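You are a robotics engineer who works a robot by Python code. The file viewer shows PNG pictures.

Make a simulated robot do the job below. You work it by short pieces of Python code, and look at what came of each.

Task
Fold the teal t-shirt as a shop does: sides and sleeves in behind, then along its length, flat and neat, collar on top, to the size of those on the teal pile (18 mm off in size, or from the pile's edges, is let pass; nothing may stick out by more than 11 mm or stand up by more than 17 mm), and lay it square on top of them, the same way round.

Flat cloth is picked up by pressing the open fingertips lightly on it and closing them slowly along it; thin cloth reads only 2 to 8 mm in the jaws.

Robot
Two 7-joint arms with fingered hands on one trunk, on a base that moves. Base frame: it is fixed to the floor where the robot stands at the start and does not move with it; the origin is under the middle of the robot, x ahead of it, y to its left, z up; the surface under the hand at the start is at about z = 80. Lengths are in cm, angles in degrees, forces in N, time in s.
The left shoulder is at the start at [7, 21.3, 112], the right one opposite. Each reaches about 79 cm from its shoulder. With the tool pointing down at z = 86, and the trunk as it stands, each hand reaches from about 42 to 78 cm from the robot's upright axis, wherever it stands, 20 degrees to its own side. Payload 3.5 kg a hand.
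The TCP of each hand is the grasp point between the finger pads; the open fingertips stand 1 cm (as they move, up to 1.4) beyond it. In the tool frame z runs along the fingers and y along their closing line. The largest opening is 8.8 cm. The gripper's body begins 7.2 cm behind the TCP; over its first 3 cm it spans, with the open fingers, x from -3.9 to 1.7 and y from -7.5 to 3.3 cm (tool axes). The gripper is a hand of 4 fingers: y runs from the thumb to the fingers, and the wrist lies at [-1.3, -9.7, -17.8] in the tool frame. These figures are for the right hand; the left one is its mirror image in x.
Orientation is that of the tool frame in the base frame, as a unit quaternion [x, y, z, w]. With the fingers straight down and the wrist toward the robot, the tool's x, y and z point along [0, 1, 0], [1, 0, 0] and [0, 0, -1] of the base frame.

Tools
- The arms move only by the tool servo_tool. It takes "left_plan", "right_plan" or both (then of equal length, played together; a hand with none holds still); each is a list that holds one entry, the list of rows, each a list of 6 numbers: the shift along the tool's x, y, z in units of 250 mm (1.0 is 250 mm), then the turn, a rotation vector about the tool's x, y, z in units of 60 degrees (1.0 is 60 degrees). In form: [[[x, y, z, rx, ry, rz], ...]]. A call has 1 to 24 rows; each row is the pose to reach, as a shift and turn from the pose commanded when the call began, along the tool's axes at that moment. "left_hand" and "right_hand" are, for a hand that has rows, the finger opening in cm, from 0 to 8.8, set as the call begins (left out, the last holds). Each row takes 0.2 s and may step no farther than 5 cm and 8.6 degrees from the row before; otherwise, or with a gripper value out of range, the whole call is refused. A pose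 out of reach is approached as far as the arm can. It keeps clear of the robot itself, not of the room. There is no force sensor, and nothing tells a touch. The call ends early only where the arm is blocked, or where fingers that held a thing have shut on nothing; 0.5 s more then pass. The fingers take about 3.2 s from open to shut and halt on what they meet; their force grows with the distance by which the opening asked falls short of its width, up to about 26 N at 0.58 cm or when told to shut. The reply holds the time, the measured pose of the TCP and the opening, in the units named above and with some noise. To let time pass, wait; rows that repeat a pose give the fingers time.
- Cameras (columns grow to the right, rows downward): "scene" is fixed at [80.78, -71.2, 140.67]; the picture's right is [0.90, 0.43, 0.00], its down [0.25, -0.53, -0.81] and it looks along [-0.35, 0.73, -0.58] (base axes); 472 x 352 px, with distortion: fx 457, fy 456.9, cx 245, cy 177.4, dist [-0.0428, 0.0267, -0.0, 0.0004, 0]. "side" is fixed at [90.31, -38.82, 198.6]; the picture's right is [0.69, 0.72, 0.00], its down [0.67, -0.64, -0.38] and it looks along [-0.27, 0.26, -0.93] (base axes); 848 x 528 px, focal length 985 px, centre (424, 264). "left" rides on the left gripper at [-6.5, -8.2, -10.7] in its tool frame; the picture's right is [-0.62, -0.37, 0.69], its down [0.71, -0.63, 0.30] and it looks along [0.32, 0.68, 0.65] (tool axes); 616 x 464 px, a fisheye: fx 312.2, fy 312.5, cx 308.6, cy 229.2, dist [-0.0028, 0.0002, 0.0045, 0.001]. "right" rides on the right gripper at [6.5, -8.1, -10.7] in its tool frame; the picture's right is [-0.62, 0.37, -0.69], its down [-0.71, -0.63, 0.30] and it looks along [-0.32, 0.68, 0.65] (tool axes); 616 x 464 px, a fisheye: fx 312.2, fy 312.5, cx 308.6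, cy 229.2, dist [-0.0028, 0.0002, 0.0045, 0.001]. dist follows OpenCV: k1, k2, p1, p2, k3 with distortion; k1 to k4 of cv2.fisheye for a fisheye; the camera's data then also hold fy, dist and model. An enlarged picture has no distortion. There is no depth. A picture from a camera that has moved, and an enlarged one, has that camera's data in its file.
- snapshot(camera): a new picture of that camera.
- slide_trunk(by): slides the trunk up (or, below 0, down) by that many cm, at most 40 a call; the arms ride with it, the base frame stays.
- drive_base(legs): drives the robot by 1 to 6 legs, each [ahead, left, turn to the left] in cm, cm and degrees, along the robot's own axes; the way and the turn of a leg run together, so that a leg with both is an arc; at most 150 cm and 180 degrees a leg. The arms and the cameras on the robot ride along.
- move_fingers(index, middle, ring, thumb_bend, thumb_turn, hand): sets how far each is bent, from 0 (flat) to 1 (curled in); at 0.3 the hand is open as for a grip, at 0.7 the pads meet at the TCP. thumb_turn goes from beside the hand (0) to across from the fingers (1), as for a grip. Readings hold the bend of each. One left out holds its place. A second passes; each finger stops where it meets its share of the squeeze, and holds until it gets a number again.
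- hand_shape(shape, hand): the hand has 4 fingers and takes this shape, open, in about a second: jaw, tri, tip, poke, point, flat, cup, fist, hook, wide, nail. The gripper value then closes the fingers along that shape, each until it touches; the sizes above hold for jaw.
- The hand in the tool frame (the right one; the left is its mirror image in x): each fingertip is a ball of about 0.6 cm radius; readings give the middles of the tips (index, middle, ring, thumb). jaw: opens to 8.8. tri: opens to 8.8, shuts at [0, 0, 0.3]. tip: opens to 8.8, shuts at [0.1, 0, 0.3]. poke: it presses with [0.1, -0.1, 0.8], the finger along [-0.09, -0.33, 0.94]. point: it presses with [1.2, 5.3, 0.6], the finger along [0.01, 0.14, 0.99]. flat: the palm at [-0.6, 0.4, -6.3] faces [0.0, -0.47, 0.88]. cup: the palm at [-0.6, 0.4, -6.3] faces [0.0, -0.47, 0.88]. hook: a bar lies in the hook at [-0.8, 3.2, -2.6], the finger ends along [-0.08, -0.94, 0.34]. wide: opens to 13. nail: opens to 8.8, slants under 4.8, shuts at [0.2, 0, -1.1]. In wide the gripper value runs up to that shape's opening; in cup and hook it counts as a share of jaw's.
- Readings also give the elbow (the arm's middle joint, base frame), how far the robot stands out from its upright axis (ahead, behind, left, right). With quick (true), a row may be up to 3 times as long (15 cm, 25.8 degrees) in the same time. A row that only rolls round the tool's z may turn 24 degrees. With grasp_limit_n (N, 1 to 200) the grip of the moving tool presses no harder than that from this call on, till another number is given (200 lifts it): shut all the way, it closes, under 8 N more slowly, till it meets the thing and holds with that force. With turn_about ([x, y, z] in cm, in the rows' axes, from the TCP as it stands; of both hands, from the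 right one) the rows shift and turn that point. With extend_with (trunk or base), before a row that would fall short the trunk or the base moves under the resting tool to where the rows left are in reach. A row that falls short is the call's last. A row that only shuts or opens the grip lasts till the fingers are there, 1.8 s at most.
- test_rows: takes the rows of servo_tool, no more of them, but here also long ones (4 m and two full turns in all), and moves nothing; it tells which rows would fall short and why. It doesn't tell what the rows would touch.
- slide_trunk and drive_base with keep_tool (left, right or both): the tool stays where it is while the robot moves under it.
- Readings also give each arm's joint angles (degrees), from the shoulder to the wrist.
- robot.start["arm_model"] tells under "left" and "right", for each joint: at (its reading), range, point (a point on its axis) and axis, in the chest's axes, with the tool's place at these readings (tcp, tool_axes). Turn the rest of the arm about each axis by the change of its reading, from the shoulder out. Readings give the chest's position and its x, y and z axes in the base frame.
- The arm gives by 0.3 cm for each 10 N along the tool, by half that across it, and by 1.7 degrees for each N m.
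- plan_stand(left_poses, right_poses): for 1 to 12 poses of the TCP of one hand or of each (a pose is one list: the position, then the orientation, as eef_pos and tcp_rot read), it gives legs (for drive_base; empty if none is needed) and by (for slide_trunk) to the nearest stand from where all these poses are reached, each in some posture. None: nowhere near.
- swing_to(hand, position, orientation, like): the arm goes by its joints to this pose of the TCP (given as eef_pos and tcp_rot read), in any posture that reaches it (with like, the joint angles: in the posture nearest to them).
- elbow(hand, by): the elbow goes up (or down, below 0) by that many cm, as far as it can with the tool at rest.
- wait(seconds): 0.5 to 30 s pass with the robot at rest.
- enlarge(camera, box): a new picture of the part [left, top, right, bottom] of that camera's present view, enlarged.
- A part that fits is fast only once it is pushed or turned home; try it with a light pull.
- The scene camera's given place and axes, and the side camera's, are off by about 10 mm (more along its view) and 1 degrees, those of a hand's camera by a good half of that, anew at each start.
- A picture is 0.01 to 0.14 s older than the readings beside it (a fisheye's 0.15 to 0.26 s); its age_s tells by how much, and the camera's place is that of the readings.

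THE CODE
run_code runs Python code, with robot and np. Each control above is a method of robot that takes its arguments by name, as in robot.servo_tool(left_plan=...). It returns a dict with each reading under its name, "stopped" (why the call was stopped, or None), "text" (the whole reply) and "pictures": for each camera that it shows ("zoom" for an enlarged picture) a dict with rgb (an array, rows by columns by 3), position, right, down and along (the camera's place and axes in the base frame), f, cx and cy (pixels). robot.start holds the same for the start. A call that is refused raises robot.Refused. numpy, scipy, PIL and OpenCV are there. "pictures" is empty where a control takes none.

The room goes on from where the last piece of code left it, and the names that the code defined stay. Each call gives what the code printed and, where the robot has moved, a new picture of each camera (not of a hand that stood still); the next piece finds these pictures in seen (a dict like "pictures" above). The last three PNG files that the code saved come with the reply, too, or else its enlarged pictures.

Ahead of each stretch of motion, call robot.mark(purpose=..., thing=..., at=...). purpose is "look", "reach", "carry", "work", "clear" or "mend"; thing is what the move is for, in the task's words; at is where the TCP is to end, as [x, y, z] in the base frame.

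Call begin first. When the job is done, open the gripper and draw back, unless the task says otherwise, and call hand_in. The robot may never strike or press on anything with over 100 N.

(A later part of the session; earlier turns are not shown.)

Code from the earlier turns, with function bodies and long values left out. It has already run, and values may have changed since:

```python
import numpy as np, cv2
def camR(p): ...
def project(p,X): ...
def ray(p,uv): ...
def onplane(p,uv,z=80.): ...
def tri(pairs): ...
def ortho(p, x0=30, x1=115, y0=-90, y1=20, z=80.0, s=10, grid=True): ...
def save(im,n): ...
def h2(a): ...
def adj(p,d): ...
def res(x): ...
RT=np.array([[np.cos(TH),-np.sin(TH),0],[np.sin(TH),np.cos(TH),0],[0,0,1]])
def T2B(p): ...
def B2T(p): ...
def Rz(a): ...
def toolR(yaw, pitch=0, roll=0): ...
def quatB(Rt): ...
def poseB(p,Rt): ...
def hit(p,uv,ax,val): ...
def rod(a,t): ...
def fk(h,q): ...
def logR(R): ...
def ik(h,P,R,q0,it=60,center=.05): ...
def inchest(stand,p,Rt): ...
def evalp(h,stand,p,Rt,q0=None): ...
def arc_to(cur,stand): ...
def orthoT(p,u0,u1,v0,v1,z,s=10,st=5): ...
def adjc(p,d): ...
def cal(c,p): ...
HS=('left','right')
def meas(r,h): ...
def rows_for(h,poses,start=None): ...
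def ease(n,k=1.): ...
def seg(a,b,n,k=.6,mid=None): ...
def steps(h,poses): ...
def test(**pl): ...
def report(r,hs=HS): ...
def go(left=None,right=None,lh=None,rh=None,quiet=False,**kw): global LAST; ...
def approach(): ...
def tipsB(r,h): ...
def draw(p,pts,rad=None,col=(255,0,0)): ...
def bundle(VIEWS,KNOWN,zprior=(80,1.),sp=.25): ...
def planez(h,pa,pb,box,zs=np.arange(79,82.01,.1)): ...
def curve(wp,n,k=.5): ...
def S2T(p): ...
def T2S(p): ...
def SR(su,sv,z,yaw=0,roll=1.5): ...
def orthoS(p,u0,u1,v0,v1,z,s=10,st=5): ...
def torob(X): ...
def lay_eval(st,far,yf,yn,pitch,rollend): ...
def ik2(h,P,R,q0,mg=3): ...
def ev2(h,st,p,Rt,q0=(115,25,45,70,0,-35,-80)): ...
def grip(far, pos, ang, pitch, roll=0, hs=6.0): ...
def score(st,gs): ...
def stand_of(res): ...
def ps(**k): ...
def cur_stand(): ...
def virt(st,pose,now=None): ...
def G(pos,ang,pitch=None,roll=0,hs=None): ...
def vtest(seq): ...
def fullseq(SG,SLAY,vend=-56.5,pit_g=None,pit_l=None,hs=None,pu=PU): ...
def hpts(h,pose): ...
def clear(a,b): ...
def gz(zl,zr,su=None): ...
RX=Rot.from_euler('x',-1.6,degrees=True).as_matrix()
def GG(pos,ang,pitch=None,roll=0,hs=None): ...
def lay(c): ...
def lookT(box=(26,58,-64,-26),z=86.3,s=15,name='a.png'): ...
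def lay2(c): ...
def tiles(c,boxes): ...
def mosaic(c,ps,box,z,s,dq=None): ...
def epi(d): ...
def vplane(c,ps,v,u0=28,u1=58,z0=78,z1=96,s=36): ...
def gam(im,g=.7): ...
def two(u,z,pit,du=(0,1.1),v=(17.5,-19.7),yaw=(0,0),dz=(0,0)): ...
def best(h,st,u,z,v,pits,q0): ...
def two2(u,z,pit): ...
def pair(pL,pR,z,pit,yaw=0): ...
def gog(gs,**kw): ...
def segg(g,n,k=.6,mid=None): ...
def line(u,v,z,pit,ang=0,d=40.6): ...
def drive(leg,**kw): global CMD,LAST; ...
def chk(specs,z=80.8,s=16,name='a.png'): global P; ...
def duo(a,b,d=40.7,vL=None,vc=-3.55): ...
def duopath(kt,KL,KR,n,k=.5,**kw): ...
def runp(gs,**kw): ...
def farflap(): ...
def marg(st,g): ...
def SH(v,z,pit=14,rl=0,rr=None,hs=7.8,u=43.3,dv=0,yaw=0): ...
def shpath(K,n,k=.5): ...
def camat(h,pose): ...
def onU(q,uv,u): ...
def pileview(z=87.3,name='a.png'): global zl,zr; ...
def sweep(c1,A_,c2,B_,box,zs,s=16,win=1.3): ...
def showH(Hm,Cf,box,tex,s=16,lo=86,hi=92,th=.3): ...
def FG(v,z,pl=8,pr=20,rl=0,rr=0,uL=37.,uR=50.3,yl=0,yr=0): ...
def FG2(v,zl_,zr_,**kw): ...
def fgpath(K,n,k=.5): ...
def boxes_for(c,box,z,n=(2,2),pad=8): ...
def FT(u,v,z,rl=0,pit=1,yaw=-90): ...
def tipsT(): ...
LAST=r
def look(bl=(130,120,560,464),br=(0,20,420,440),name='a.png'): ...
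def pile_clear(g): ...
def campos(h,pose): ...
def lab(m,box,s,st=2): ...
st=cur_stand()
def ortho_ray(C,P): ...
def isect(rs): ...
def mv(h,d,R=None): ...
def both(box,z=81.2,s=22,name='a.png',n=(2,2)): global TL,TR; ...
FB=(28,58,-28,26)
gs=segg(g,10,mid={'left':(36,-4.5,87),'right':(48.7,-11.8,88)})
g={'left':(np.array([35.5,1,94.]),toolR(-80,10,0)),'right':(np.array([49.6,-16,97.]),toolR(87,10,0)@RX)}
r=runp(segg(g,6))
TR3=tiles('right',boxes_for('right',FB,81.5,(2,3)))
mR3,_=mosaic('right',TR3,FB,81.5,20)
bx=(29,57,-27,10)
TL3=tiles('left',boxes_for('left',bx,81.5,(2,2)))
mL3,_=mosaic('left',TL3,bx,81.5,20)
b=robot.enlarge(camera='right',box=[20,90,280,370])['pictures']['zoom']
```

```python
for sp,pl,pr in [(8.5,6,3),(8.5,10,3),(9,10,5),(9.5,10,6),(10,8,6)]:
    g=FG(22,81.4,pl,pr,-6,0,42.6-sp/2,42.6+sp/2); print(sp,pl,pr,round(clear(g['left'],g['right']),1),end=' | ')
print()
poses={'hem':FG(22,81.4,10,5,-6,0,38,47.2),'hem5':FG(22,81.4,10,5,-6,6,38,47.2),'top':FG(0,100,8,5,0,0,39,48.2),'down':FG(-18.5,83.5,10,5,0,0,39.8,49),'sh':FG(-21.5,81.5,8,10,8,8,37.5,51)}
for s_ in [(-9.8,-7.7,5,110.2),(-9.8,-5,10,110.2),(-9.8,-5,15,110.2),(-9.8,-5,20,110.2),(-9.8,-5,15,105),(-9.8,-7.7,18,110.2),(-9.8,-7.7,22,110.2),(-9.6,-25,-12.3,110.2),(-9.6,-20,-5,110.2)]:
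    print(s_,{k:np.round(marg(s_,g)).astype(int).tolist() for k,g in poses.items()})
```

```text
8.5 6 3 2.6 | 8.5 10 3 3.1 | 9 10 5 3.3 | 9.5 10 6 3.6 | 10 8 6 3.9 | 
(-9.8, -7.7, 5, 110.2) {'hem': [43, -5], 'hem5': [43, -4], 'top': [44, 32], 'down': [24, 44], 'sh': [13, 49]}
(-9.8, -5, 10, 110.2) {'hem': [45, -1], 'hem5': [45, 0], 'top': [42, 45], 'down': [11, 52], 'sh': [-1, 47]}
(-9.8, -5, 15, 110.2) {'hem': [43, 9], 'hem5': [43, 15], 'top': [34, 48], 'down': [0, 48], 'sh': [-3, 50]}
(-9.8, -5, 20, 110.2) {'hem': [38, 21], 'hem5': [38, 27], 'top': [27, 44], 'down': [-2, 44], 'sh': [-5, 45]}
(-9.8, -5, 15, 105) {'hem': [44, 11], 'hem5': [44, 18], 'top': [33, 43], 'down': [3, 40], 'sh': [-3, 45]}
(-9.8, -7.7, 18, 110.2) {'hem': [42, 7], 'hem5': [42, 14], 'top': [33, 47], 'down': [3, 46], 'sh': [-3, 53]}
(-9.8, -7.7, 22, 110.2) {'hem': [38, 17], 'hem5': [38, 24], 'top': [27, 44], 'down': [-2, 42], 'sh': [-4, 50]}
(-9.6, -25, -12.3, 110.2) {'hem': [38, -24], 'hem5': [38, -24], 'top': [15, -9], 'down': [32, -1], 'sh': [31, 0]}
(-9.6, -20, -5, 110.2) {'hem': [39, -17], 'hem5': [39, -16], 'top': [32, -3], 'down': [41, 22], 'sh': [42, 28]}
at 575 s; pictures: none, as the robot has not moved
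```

```python
leg,tgt=arc_to(LAST['robot x, y, heading'],(-11,-5.5,19)); print(leg)
robot.mark(purpose='reach',thing='hem of the teal t-shirt',at=[float(x) for x in T2B([38,22,81.4])])
r=drive(leg); st=cur_stand()
kw=dict(pl=10,pr=6,rl=-6,rr=2,uL=38.1,uR=47.4)
g=FG(21.8,88,**kw); print(marg(st,g),marg(st,FG(22,81.4,**kw)))
gs=segg(g,16,mid={'left':(33,21,94),'right':(48.5,17,96)}); print([round(clear(x['left'],x['right']),1) for x in gs])
r=runp(gs,lh=3.9,rh=3.9)
both((30,56,8,28),z=81.5,s=26)
```

```text
[-0.05, 2.12, 13.95]
None t 576.7 [-10.27  -5.64  19.05 110.18] {'left': (array([31.8, 13.5, 94. ]), 3.07), 'right': (array([49.5,  0.3, 96.9]), 3.38)}
[np.float64(40.94428482863894), np.float64(21.093577262921503)] [np.float64(39.50103205917688), np.float64(18.140560311621012)]
[11.7, 11.3, 10.7, 10.2, 9.6, 9.0, 8.6, 8.2, 7.9, 7.1, 6.3, 5.6, 5.0, 4.5, 3.9, 3.5]
[1. 2.] [2.1 0.9]
t 581.1 chest z 110.18
left p [38.03 21.9  88.03] err [-0.07  0.1   0.03] rot err [-0.1 -0.1  0.1] gap 3.89 bend [0.52, 0.52, 0.52, 0.53, 1.0] 
   tips [[-0.53, 2.61, 0.3], [0.86, 2.44, 0.33], [2.24, 2.54, 0.05], [0.01, -2.63, 0.14]] q [112.2, 26.5, 38.5, 75.6, 0.7, -53.7, -115.4]
right p [47.3  21.91 87.97] err [-0.1   0.11 -0.03] rot err [-0.3 -0.1 -0. ] gap 3.78 bend [0.52, 0.52, 0.52, 0.53, 1.0] 
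   tips [[0.51, 2.53, 0.37], [-0.93, 2.62, 0.4], [-2.29, 2.61, -0.01], [-0.04, -2.64, 0.2]] q [105.9, -4.5, 38.8, 50.8, 3.8, -32.3, -68.1]
at 581 s; pictures: scene, right, left, side, a.png
```

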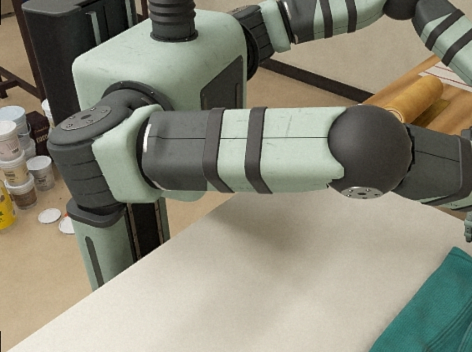

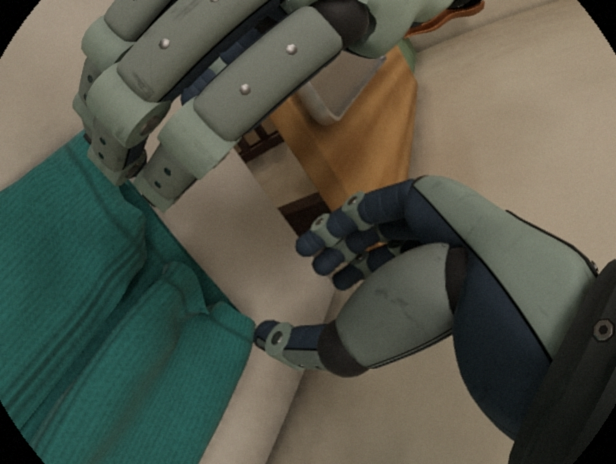

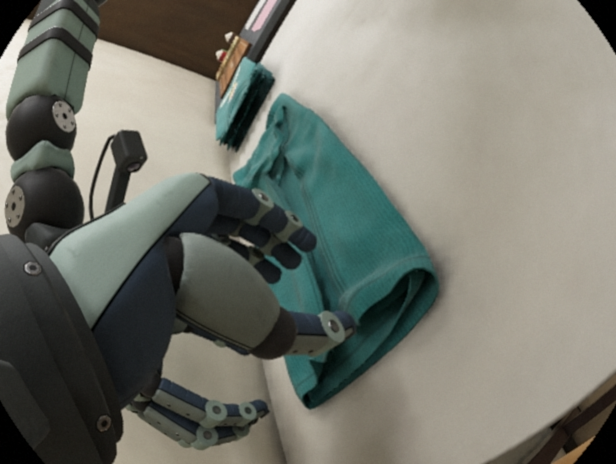

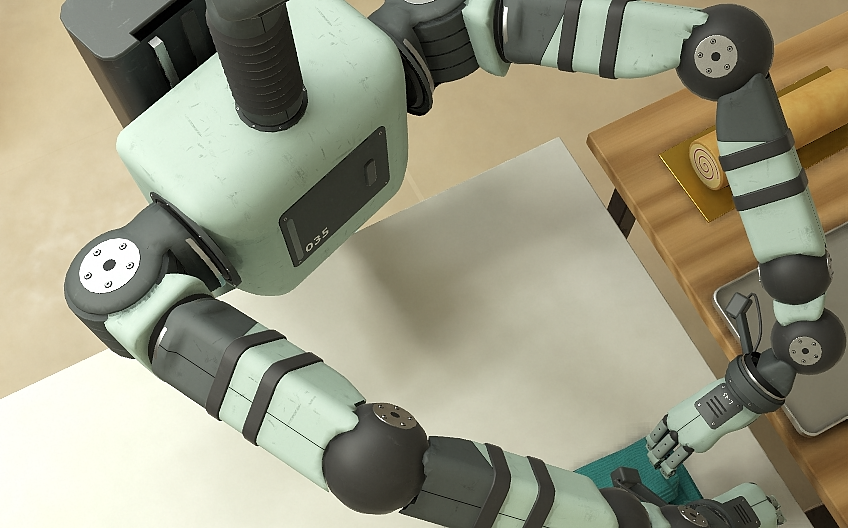

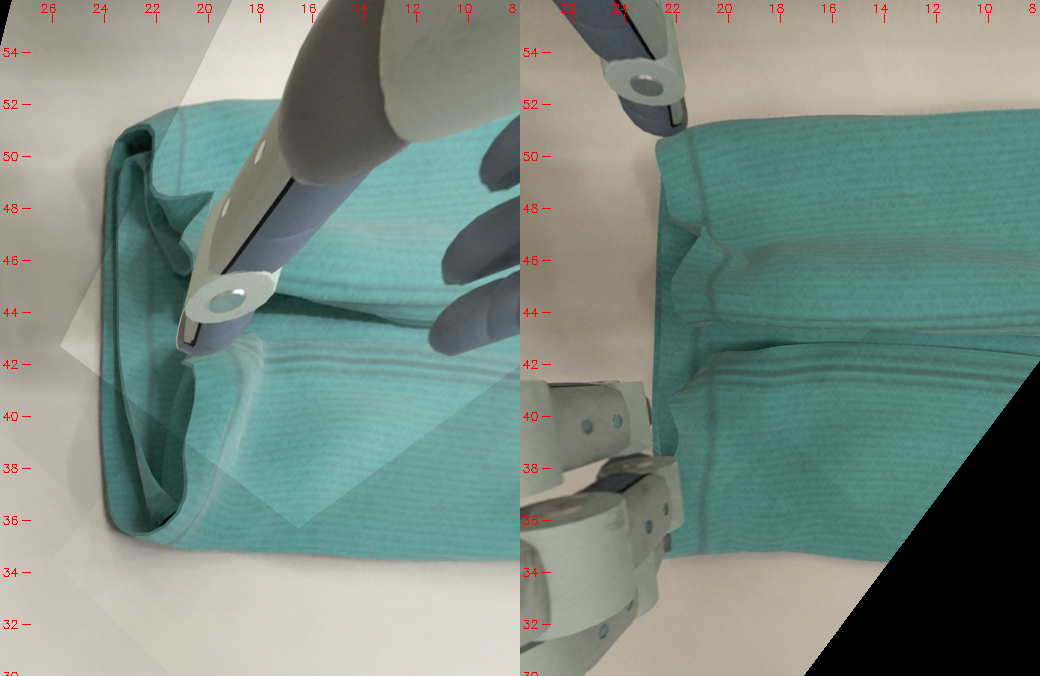

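```python
kw=dict(pl=8,pr=6,rl=-6,rr=-3,uL=38.2,uR=47.7)
g=FG2(21.9,81.3,81.35,**kw); print(marg(st,g))
r=runp(segg(g,7)); print(B2T(tipsB(r,'left')).round(2),B2T(tipsB(r,'right')).round(2))
_=look(bl=(240,190,440,390),br=(180,190,380,390))
```

```text
[np.float64(39.05669723380136), np.float64(11.936451433723064)]
[1.3 0.4] [1.3 1. ]
t 583.0 chest z 110.19
left p [38.21 22.01 81.55] err [0.01 0.11 0.25] rot err [-0.  -0.5  0.2] gap 3.91 bend [0.52, 0.52, 0.52, 0.51, 1.0] 
   tips [[-0.53, 2.61, 0.3], [0.86, 2.44, 0.33], [2.24, 2.54, 0.05], [0.01, -2.63, 0.14]] q [102.8, 23.2, 37.3, 68.3, -2.5, -53.2, -116.8]
right p [47.6 22.  81.5] err [-0.1   0.1   0.15] rot err [-0.3 -0.3 -0.1] gap 3.8 bend [0.52, 0.52, 0.52, 0.53, 1.0] 
   tips [[0.51, 2.53, 0.37], [-0.93, 2.62, 0.4], [-2.29, 2.61, -0.01], [-0.17, -2.53, 0.23]] q [95.2, -11.3, 33.4, 36.0, 4.6, -36.7, -69.0]
[[37.73 19.37 81.52]
 [39.11 19.56 81.68]
 [40.43 19.52 82.17]
 [38.25 24.6  81.07]] [[47.12 24.51 81.  ]
 [48.56 24.61 81.12]
 [49.87 24.62 81.68]
 [47.79 19.46 81.37]]
at 583 s; pictures: scene, right, left, side, a.png
```

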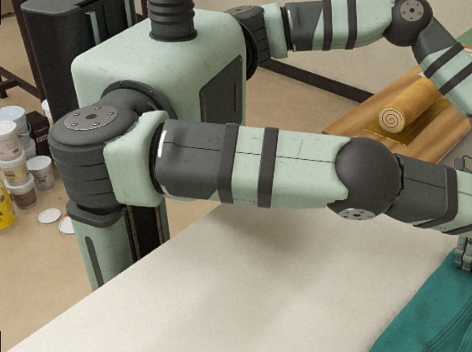

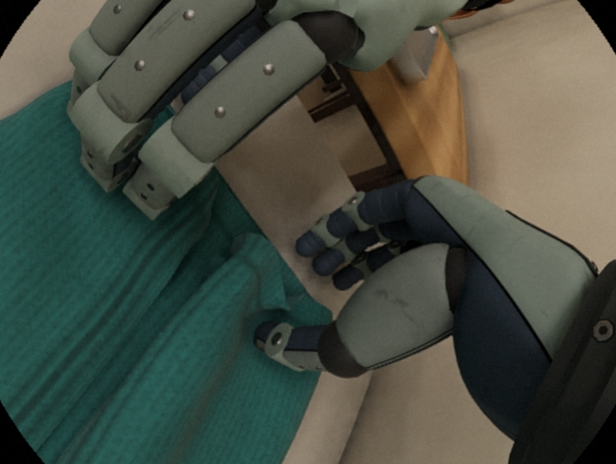

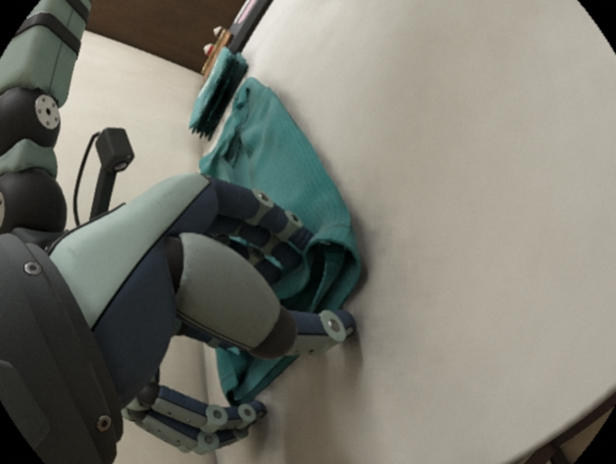

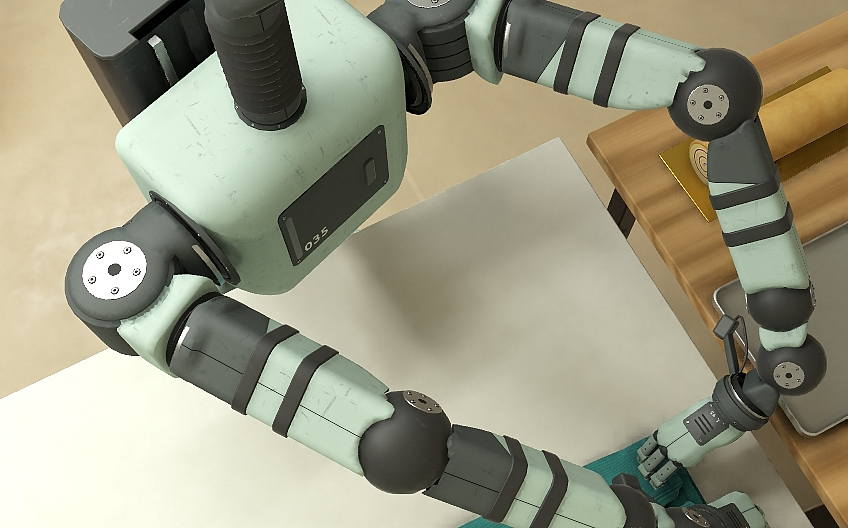

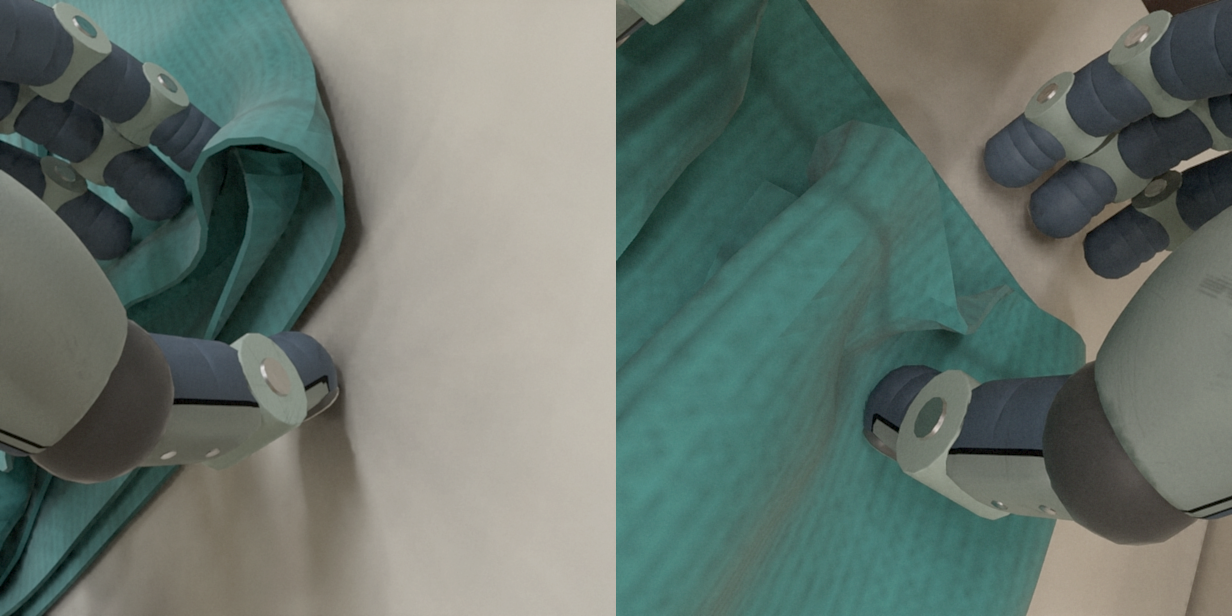

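```python
r=gog(segg(FG2(21.0,81.3,81.35,**kw),4),lh=2.0,rh=2.0); print(B2T(tipsB(r,'left')).round(2),B2T(tipsB(r,'right')).round(2))
r=gog(segg(FG2(20.4,81.35,81.4,**kw),5),lh=0,rh=0)
robot.mark(purpose='work',thing='hem of the teal t-shirt (length fold)',at=[float(x) for x in T2B([39.8,-18.7,83.7])])
kw2=dict(kw,rl=-3,rr=0)
r=runp(segg(FG(17.5,88,**kw2),7,mid={'left':(38.2,20.2,85.5),'right':(47.7,20.2,85.5)}))
_=look(bl=(200,100,500,440),br=(20,80,380,440))
```

```text
t 584.3 chest z 110.17
left p [38.27 21.05 81.29] err [ 0.07  0.05 -0.01] rot err [-0.  -0.3  0.2] gap 1.95 bend [0.7, 0.67, 0.65, 0.63, 1.0] 
   tips [[-0.5, 0.72, 0.11], [0.83, 1.12, 0.08], [2.31, 1.15, -0.05], [-0.13, -0.59, -0.13]] q [102.8, 22.7, 37.6, 69.3, -2.5, -52.0, -116.3]
right p [47.7  21.03 81.39] err [-0.    0.03  0.04] rot err [-0.4 -0.2  0. ] gap 1.64 bend [0.7, 0.68, 0.66, 0.63, 1.0] 
   tips [[0.56, 0.68, 0.2], [-0.93, 0.94, 0.17], [-2.27, 0.96, 0.09], [0.04, -0.67, -0.07]] q [97.2, -9.1, 33.6, 41.1, 4.1, -34.4, -69.3]
[[37.79 20.32 81.21]
 [39.1  19.95 81.48]
 [40.55 19.96 81.82]
 [38.12 21.65 81.32]] [[47.16 21.7  81.11]
 [48.64 21.97 81.29]
 [49.96 22.   81.51]
 [47.65 20.36 81.48]]
t 586.1 chest z 110.19
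left p [38.21 20.47 81.49] err [0.01 0.07 0.14] rot err [-0.  -0.3  0.2] gap 0.32 bend [0.69, 0.7, 0.71, 0.67, 1.0] 
   tips [[-0.37, 0.87, 0.33], [0.88, 0.59, 0.36], [2.32, 0.13, 0.03], [0.03, -0.51, 0.06]] q [103.1, 22.4, 37.8, 70.2, -2.4, -51.2, -115.9]
right p [47.57 20.52 81.53] err [-0.13  0.12  0.13] rot err [-0.2 -0.3 -0.1] gap 0.08 bend [0.7, 0.71, 0.72, 0.66, 1.0] 
   tips [[0.55, 0.55, 0.43], [-1.16, 0.39, 0.29], [-2.28, -0.08, 0.03], [0.07, -0.7, 0.1]] q [98.4, -7.8, 33.8, 44.2, 3.7, -33.0, -69.4]
[1.4 0.6] [1.4 0.6]
t 588.5 chest z 110.2
left p [38.19 17.58 88.05] err [-0.01  0.08  0.05] rot err [ 0.2 -0.   0.1] gap 0.06 bend [0.68, 0.7, 0.72, 0.69, 1.0] 
   tips [[-0.38, 0.69, 0.4], [0.92, 0.47, 0.37], [2.32, -0.01, 0.02], [-0.04, -0.6, 0.18]] q [113.5, 21.6, 41.0, 78.7, 5.6, -48.8, -112.7]
right p [47.6  17.48 88.03] err [-0.1  -0.02  0.03] rot err [-0.2 -0.3  0.1] gap 0.0 bend [0.69, 0.7, 0.72, 0.67, 1.0] 
   tips [[0.65, 0.44, 0.45], [-0.51, 0.33, 0.38], [-2.28, -0.08, 0.03], [0.27, -0.82, 0.13]] q [110.1, 2.3, 38.8, 61.5, 5.4, -29.6, -71.6]
at 588 s; pictures: scene, right, left, side, a.png
```

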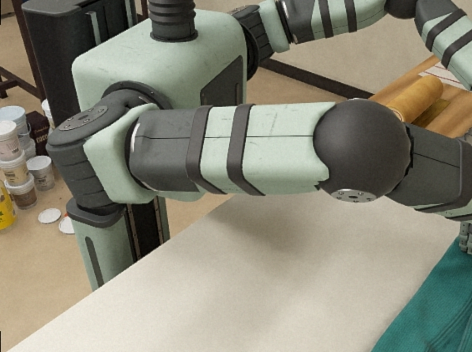

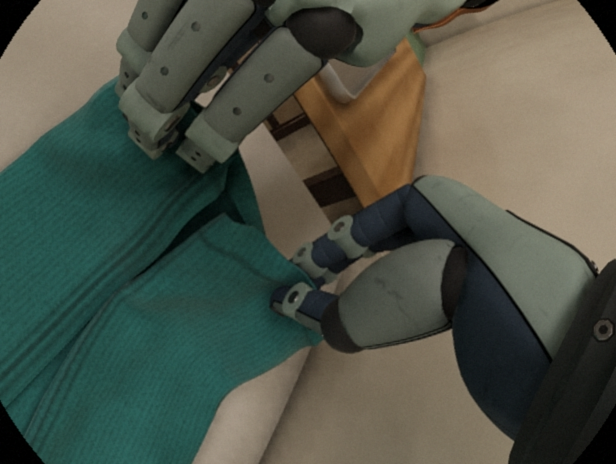

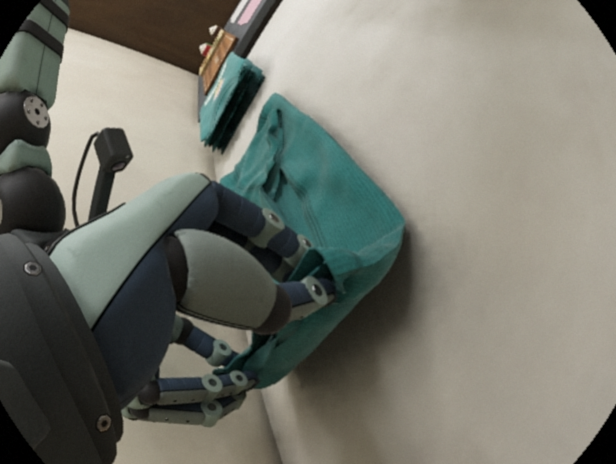

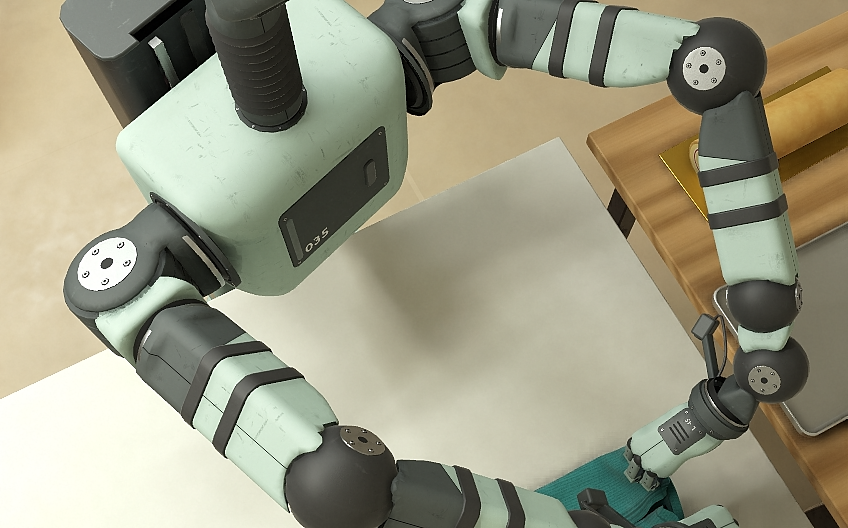

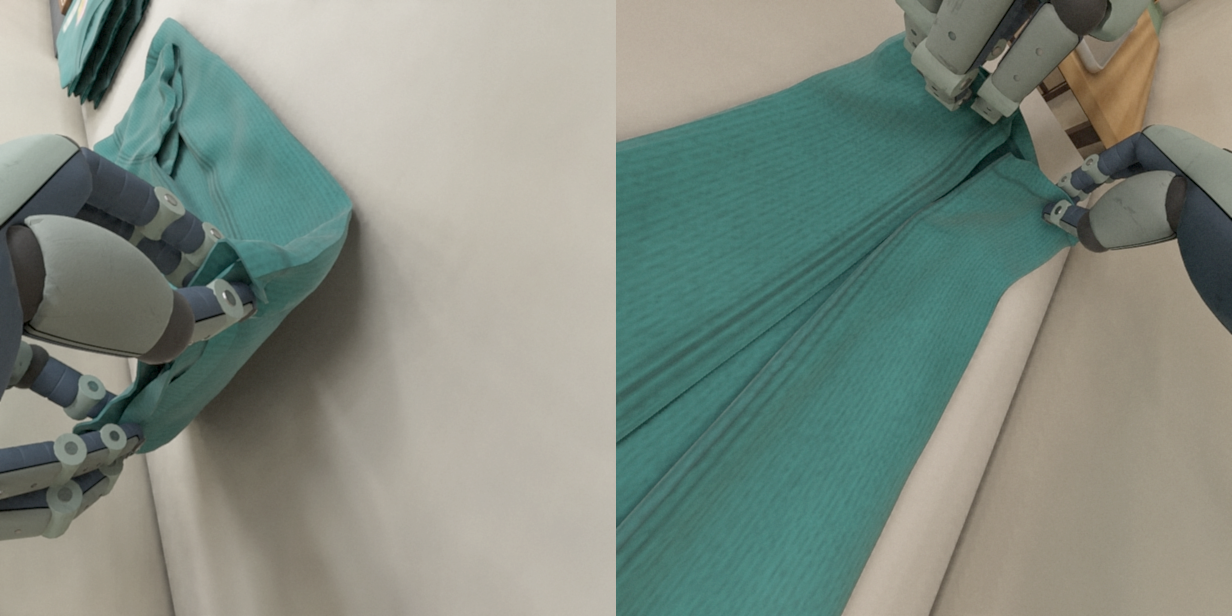

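```python
K=[(17.5,88,88,8,6,-3,0,38.2,47.7),(11,94,94,8,6,-1,1,38.3,47.8),(1,97,97,8,6,0,3,38.7,48.2),(-3,96.6,96.6,8,6,0,4,38.9,48.4)]
gs=fgpath(K,13); print(marg(st,gs[-1]),marg((-10,-18,-3,110.2),gs[-1]))
r=runp(gs)
leg,tgt=arc_to(LAST['robot x, y, heading'],(-10,-18,-3)); print(leg)
for s_ in [(-10,-18,-3,110.2),(-10,-20,-5,110.2)]:
    print(s_,{k:np.round(marg(s_,g)).astype(int).tolist() for k,g in {'now':gs[-1],'down':poses['down'],'sh':poses['sh'],'hang':FG(-57,109.5,6,12,0,0,36.5,50.5),'hang2':FG(-57,109.5,6,12,-10,-10,36.5,50.5),'end':FG(-37,89,8,12,10,10,36.5,50.5)}.items()})
```

```text
[np.float64(24.519597273688543), np.float64(49.87648442113466)] [np.float64(24.028866233930785), np.float64(5.934952497025744)]
[2.3 0.4] [2.3 0.4]
t 592.2 chest z 110.21
left p [38.82 -2.98 96.68] err [-0.08  0.02  0.08] rot err [-0.2 -0.  -0.1] gap 0.06 bend [0.68, 0.7, 0.72, 0.69, 1.0] 
   tips [[-0.38, 0.69, 0.4], [0.92, 0.47, 0.37], [2.32, -0.01, 0.02], [-0.04, -0.6, 0.18]] q [121.7, -0.1, 55.1, 78.1, 10.4, -40.8, -89.9]
right p [48.31 -2.96 96.62] err [-0.09  0.04  0.02] rot err [ 0. -0. -0.] gap 0.0 bend [0.69, 0.7, 0.72, 0.67, 1.0] 
   tips [[0.65, 0.44, 0.45], [-0.51, 0.33, 0.38], [-2.28, -0.08, 0.03], [0.27, -0.82, 0.13]] q [133.8, 34.4, 28.1, 90.7, 3.2, -35.0, -84.0]
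[-0.95, -12.28, -22.05]
(-10, -18, -3, 110.2) {'now': [24, 6], 'down': [43, 27], 'sh': [38, 33], 'hang': [-8, -2], 'hang2': [-6, -1], 'end': [14, 44]}
(-10, -20, -5, 110.2) {'now': [30, -1], 'down': [42, 21], 'sh': [41, 27], 'hang': [-6, -2], 'hang2': [-4, -1], 'end': [21, 43]}
at 592 s; pictures: scene, right, left, side
```

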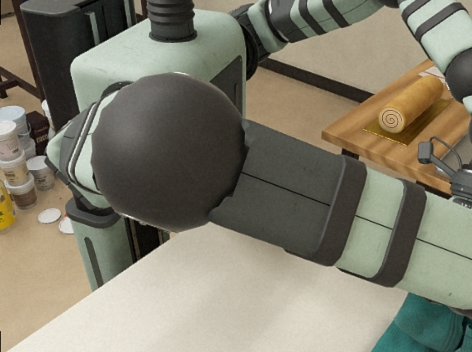

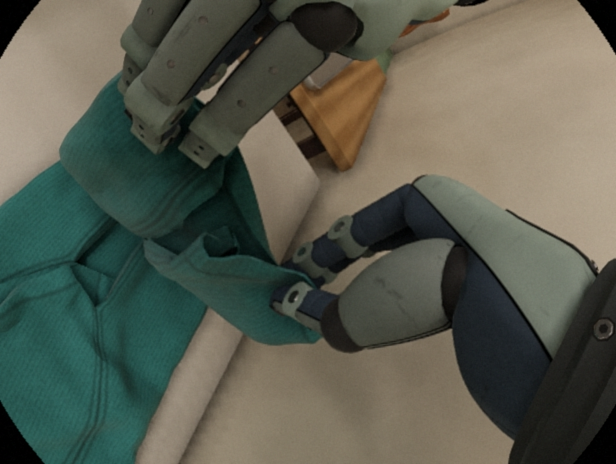

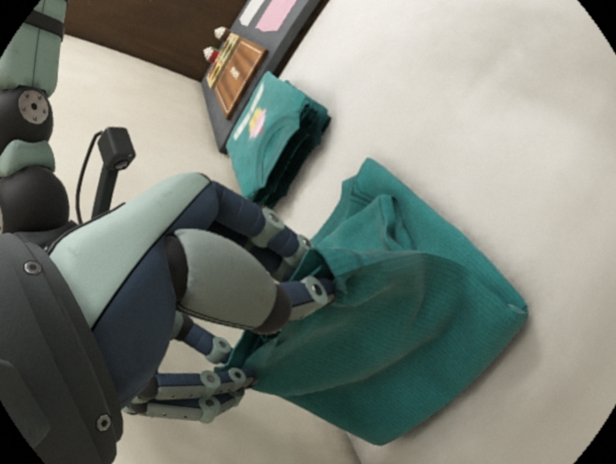

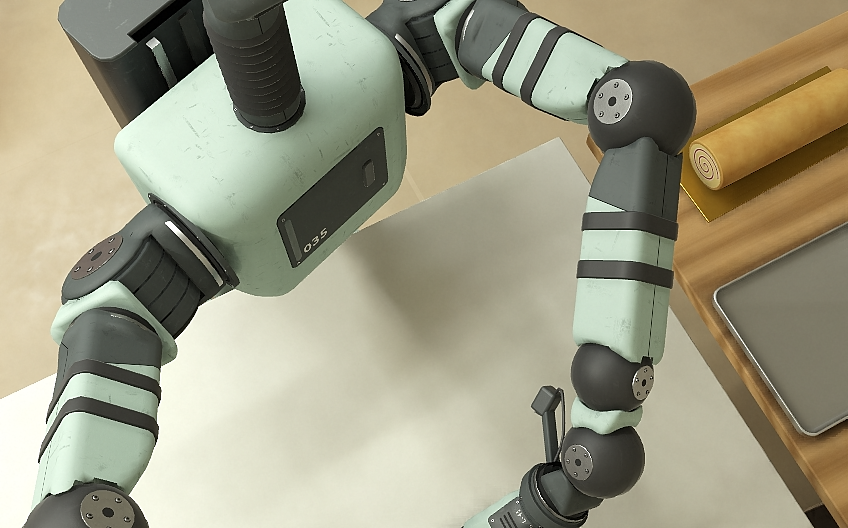

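```python
b=robot.enlarge(camera='right',box=[40,110,340,400])['pictures']['zoom']; save(gam(b['rgb'],.55),'b.png')
a=robot.enlarge(camera='left',box=[220,140,550,460])['pictures']['zoom']; save(gam(a['rgb'],.65),'a.png')
qR=cal('right',robot.snapshot(camera='right')['pictures']['right']); o=B2T(qR['position']); print(o.round(1))
for uv in [(145,242),(205,236),(235,232),(268,345),(62,155)]:
    d=RT.T@ray(qR,uv)[0]; print(uv,[(o+d*t).round(1).tolist() for t in (14,17,20,23)])
```

```text
[ 40.9 -11.7 105.7]
(145, 242) [[42.3, -5.2, 93.3], [42.6, -3.8, 90.7], [42.9, -2.4, 88.1], [43.2, -1.0, 85.4]]
(205, 236) [[43.9, -3.5, 94.7], [44.5, -1.7, 92.4], [45.2, 0.1, 90.0], [45.8, 1.8, 87.7]]
(235, 232) [[44.6, -2.7, 95.6], [45.4, -0.8, 93.4], [46.2, 1.1, 91.2], [47.0, 3.1, 89.1]]
(268, 345) [[48.8, -5.8, 95.7], [50.5, -4.5, 93.6], [52.2, -3.2, 91.5], [53.9, -2.0, 89.3]]
(62, 155) [[37.1, -5.8, 93.5], [36.3, -4.5, 90.9], [35.5, -3.3, 88.3], [34.7, -2.0, 85.7]]
at 592 s; pictures: b.png, a.png
```

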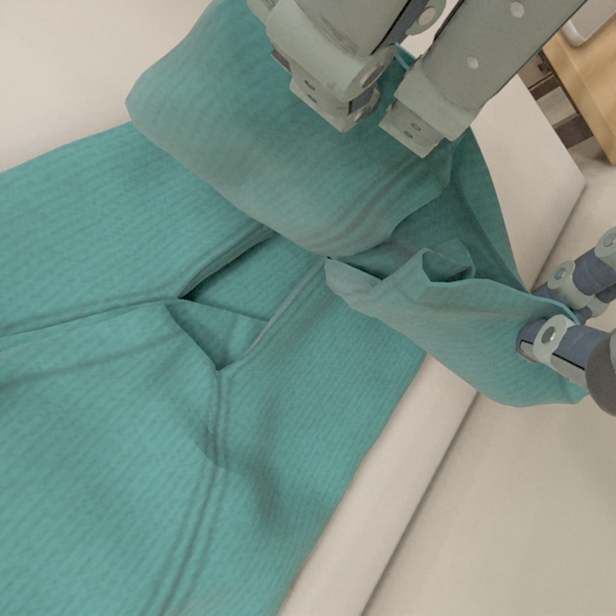

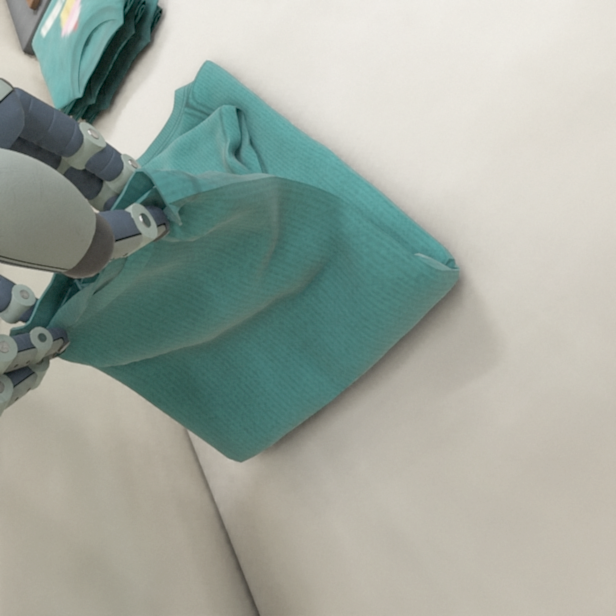

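```python
P2={'mid':FG(-11,91,10,12,0,12,39.3,48.8),'down':FG(-18.5,83.7,10,12,4,10,39.8,49.3),'sh':FG(-21.5,81.6,9,16,8,8,37.8,51.2)}
P3={'up':FG(-22,104,6,14,0,4,37,50.5),'hang':FG(-57,109.5,6,12,0,0,36.5,50),'hang+':FG(-57,109.5,6,12,8,8,36.5,50),'hang-':FG(-57,109.5,6,12,-10,-10,36.5,50),'lay':FG(-45,103,6,12,-10,-10,36.5,50),'end':FG(-37,89,8,12,-15,-15,36.5,50)}
for s_ in [(-9.6,-25,-12.3),(-9.6,-23,-9),(-9.6,-25,-7),(-9.6,-22,-12)]:
    print(s_,{k:np.round(marg(s_+(110.2,),g)).astype(int).tolist() for k,g in P2.items()})
    for cz in (110.2,118,124): print('    ',cz,{k:np.round(marg(s_+(cz,),g)).astype(int).tolist() for k,g in P3.items()})
print(marg(st,P2['mid']))
```

```text
(-9.6, -25, -12.3) {'mid': [27, -1], 'down': [32, 9], 'sh': [30, 10]}
     110.2 {'up': [33, 11], 'hang': [3, -1], 'hang+': [-2, -2], 'hang-': [14, -1], 'lay': [41, 28], 'end': [34, 19]}
     118 {'up': [28, 13], 'hang': [6, 0], 'hang+': [-1, -1], 'hang-': [17, 16], 'lay': [40, 29], 'end': [40, 18]}
     124 {'up': [27, 12], 'hang': [8, 13], 'hang+': [-1, 0], 'hang-': [18, 23], 'lay': [38, 29], 'end': [42, 15]}
(-9.6, -23, -9) {'mid': [28, 11], 'down': [36, 20], 'sh': [35, 21]}
     110.2 {'up': [37, 20], 'hang': [-3, -1], 'hang+': [-5, -1], 'hang-': [3, -1], 'lay': [32, 33], 'end': [40, 26]}
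     118 {'up': [32, 22], 'hang': [-2, 11], 'hang+': [-4, 0], 'hang-': [6, 21], 'lay': [33, 34], 'end': [40, 25]}
     124 {'up': [31, 22], 'hang': [-2, 18], 'hang+': [-4, 6], 'hang-': [7, 27], 'lay': [32, 33], 'end': [40, 23]}
(-9.6, -25, -7) {'mid': [29, 11], 'down': [37, 20], 'sh': [35, 21]}
     110.2 {'up': [37, 21], 'hang': [-2, 6], 'hang+': [-4, 0], 'hang-': [5, 14], 'lay': [33, 34], 'end': [39, 28]}
     118 {'up': [33, 23], 'hang': [-1, 25], 'hang+': [-3, 20], 'hang-': [8, 30], 'lay': [34, 35], 'end': [41, 27]}
     124 {'up': [32, 23], 'hang': [-1, 29], 'hang+': [-3, 24], 'hang-': [9, 33], 'lay': [33, 35], 'end': [40, 24]}
(-9.6, -22, -12) {'mid': [27, 7], 'down': [33, 15], 'sh': [33, 16]}
     110.2 {'up': [35, 16], 'hang': [-2, -2], 'hang+': [-4, -2], 'hang-': [5, -2], 'lay': [35, 30], 'end': [38, 23]}
     118 {'up': [30, 18], 'hang': [-1, -1], 'hang+': [-3, -1], 'hang-': [9, 0], 'lay': [35, 31], 'end': [40, 21]}
     124 {'up': [29, 18], 'hang': [-1, 0], 'hang+': [-3, -1], 'hang-': [10, 14], 'lay': [34, 31], 'end': [41, 19]}
[np.float64(12.66111799916374), np.float64(41.985168854166346)]
at 592 s; pictures: none, as the robot has not moved
```

```python
K=[(-3,96.6,96.6,8,6,0,4,38.9,48.4),(-8,94.8,94.8,9,9,0,8,39.2,48.7),(-12.5,91.5,91.5,10,12,0,12,39.4,48.9)]
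gs=fgpath(K,8); print(marg(st,gs[-1]),marg((-9.9,-25,-10,110.2),gs[-1]),clear(gs[-1]['left'],gs[-1]['right']))
r=runp(gs)
if r is not None:
    leg,tgt=arc_to(LAST['robot x, y, heading'],(-10.4,-25,-10)); print(leg)
    r=drive(leg,keep_tool='both'); st=cur_stand(); report(r)
_=look(bl=(220,100,560,464),br=(0,60,380,464))
```

```text
[np.float64(9.90050330240826), np.float64(40.54021789021306)] [np.float64(27.453496642745648), np.float64(6.712629225143193)] 3.0209690539462706
[1.7 0.3] [1.7 1.6]
t 594.3 chest z 110.11
left p [ 39.39 -12.47  91.57] err [-0.01  0.03  0.07] rot err [ 0.  0. -0.] gap 0.06 bend [0.68, 0.7, 0.72, 0.69, 1.0] 
   tips [[-0.38, 0.69, 0.4], [0.92, 0.47, 0.37], [2.32, -0.01, 0.02], [-0.04, -0.6, 0.18]] q [114.5, -14.7, 56.8, 68.5, 11.7, -33.4, -87.9]
right p [ 48.82 -12.5   91.59] err [-0.08 -0.    0.09] rot err [-0.4 -0.1  0.1] gap 0.0 bend [0.69, 0.7, 0.72, 0.67, 1.0] 
   tips [[0.65, 0.44, 0.45], [-0.51, 0.33, 0.38], [-2.28, -0.08, 0.03], [0.27, -0.82, 0.13]] q [135.5, 51.2, 16.6, 96.9, -5.0, -31.7, -100.7]
[-1.16, -19.39, -29.05]
None t 599.4 [ -9.96 -24.82 -10.15 110.25] {'left': (array([ 39.3, -12.5,  91.6]), 0.06), 'right': (array([ 48.9, -12.5,  91.6]), 0.0)}
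left p [ 39.29 -12.52  91.55] err [0. 0. 0.] rot err [0. 0. 0.] gap 0.06 bend [0.68, 0.7, 0.72, 0.69, 1.0] 
   tips [[-0.38, 0.69, 0.4], [0.92, 0.47, 0.37], [2.32, -0.01, 0.02], [-0.04, -0.6, 0.18]] q [140.2, 53.4, 28.1, 113.5, 20.5, -25.8, -108.3]
right p [ 48.88 -12.54  91.55] err [0. 0. 0.] rot err [0. 0. 0.] gap 0.0 bend [0.69, 0.7, 0.72, 0.67, 1.0] 
   tips [[0.65, 0.44, 0.45], [-0.51, 0.33, 0.38], [-2.28, -0.08, 0.03], [0.27, -0.82, 0.13]] q [101.0, -17.3, 47.0, 39.8, -6.0, -41.4, -80.1]
at 599 s; pictures: scene, right, left, side, a.png
```

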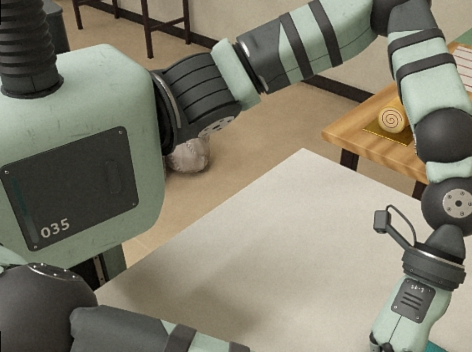

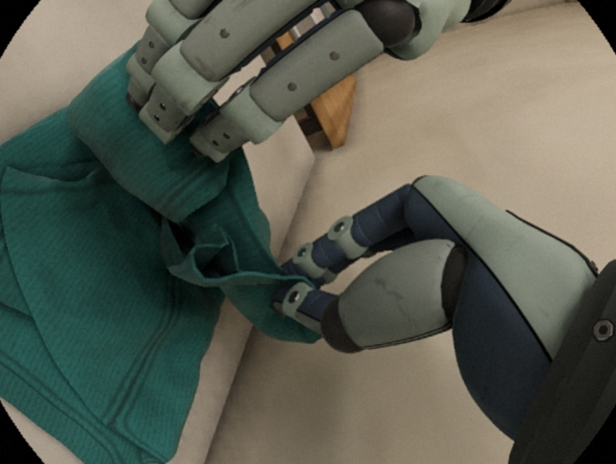

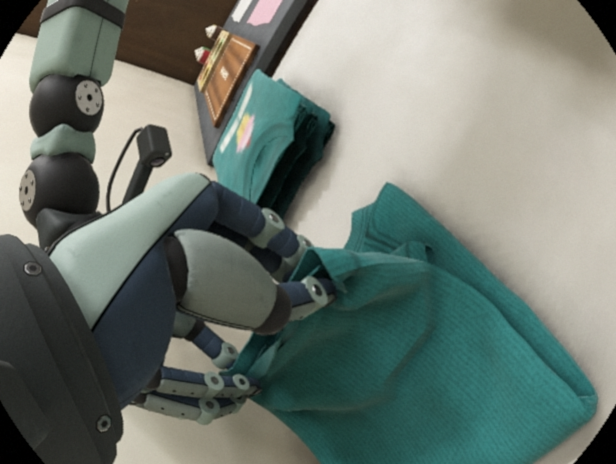

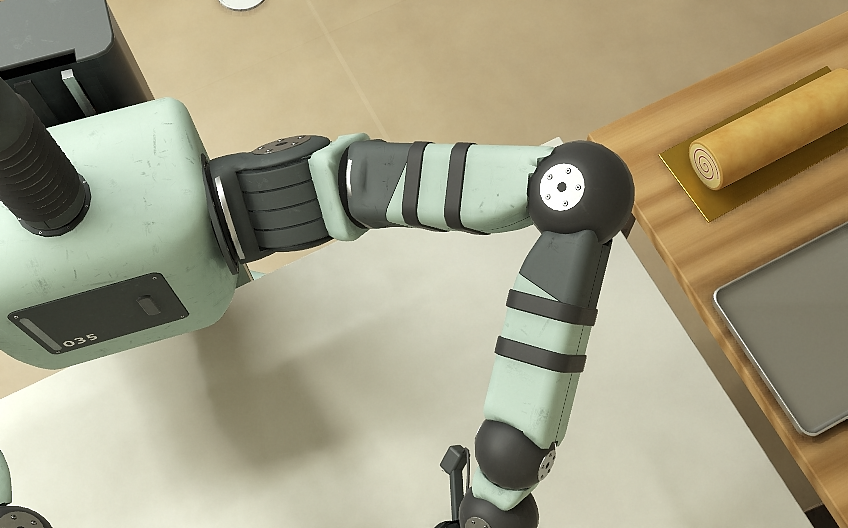

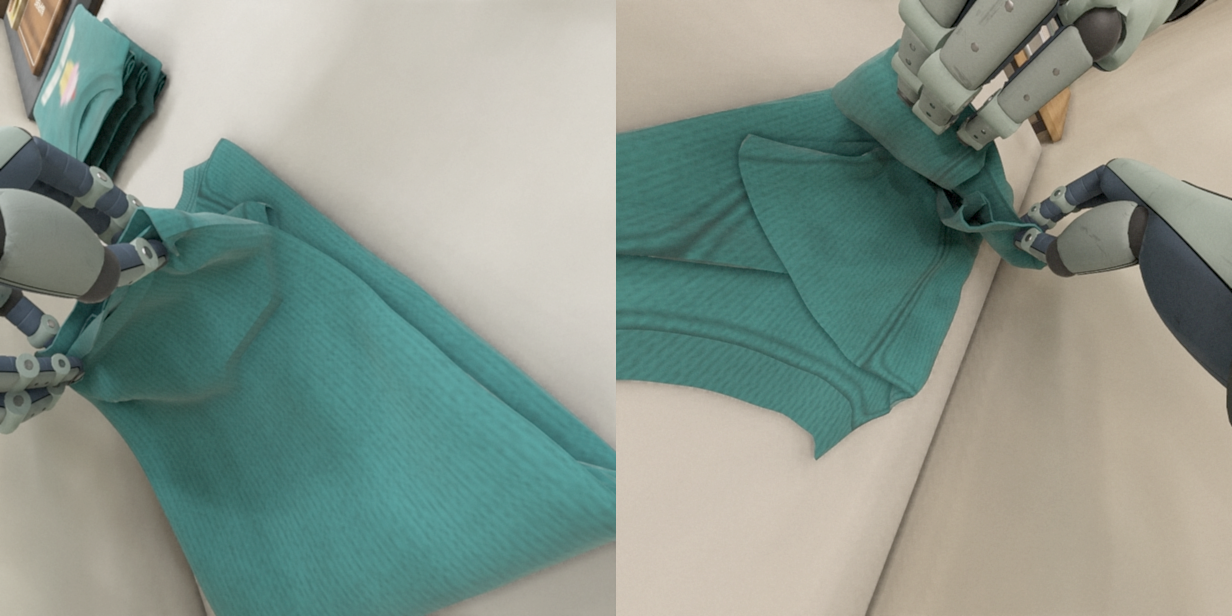

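```python
both((29,57,-28,8),z=81.3,s=17)
```

```text
at 599 s; pictures: a.png
```

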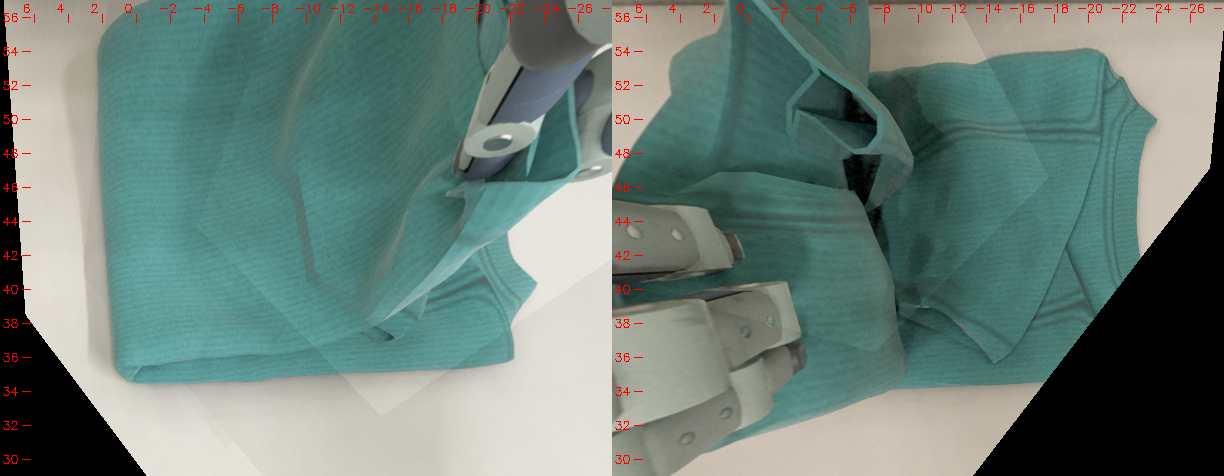

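```python
def FGv(vL,vR,z,**kw):
    g=FG(vL,z,**kw); g['right'][0][1]=vR; return g
kw=dict(pl=10,pr=12,rl=0,rr=9,uL=39.5,uR=49.0,yl=3,yr=3)
g=FGv(-18.4,-17.9,84.6,**kw); print(marg(st,g),clear(g['left'],g['right']))
r=runp(segg(g,8,mid={'left':(39.4,-17,89),'right':(48.9,-16.6,89)}))
both((29,57,-28,8),z=81.5,s=17)
_=look(bl=(220,100,560,464),br=(0,60,380,464),name='b.png')
```

```text
[np.float64(32.22583215271153), np.float64(11.18661519043404)] 2.8252952630074173
[1.5 0.6] [1.5 0.7]
t 602.4 chest z 110.24
left p [ 39.56 -18.59  84.56] err [ 0.06 -0.19 -0.04] rot err [-0.2  0.2 -0.3] gap 0.06 bend [0.68, 0.7, 0.72, 0.69, 1.0] 
   tips [[-0.38, 0.69, 0.4], [0.92, 0.47, 0.37], [2.32, -0.01, 0.02], [-0.04, -0.6, 0.18]] q [123.3, 43.9, 32.7, 112.1, 10.7, -11.3, -102.9]
right p [ 48.95 -18.1   84.57] err [-0.05 -0.2  -0.03] rot err [ 0.4 -0.2 -0.3] gap 0.0 bend [0.69, 0.7, 0.72, 0.67, 1.0] 
   tips [[0.65, 0.44, 0.45], [-0.51, 0.33, 0.38], [-2.28, -0.08, 0.03], [0.27, -0.82, 0.13]] q [95.2, -12.6, 40.7, 41.5, -10.7, -41.5, -86.5]
at 602 s; pictures: scene, right, left, side, a.png, b.png
```

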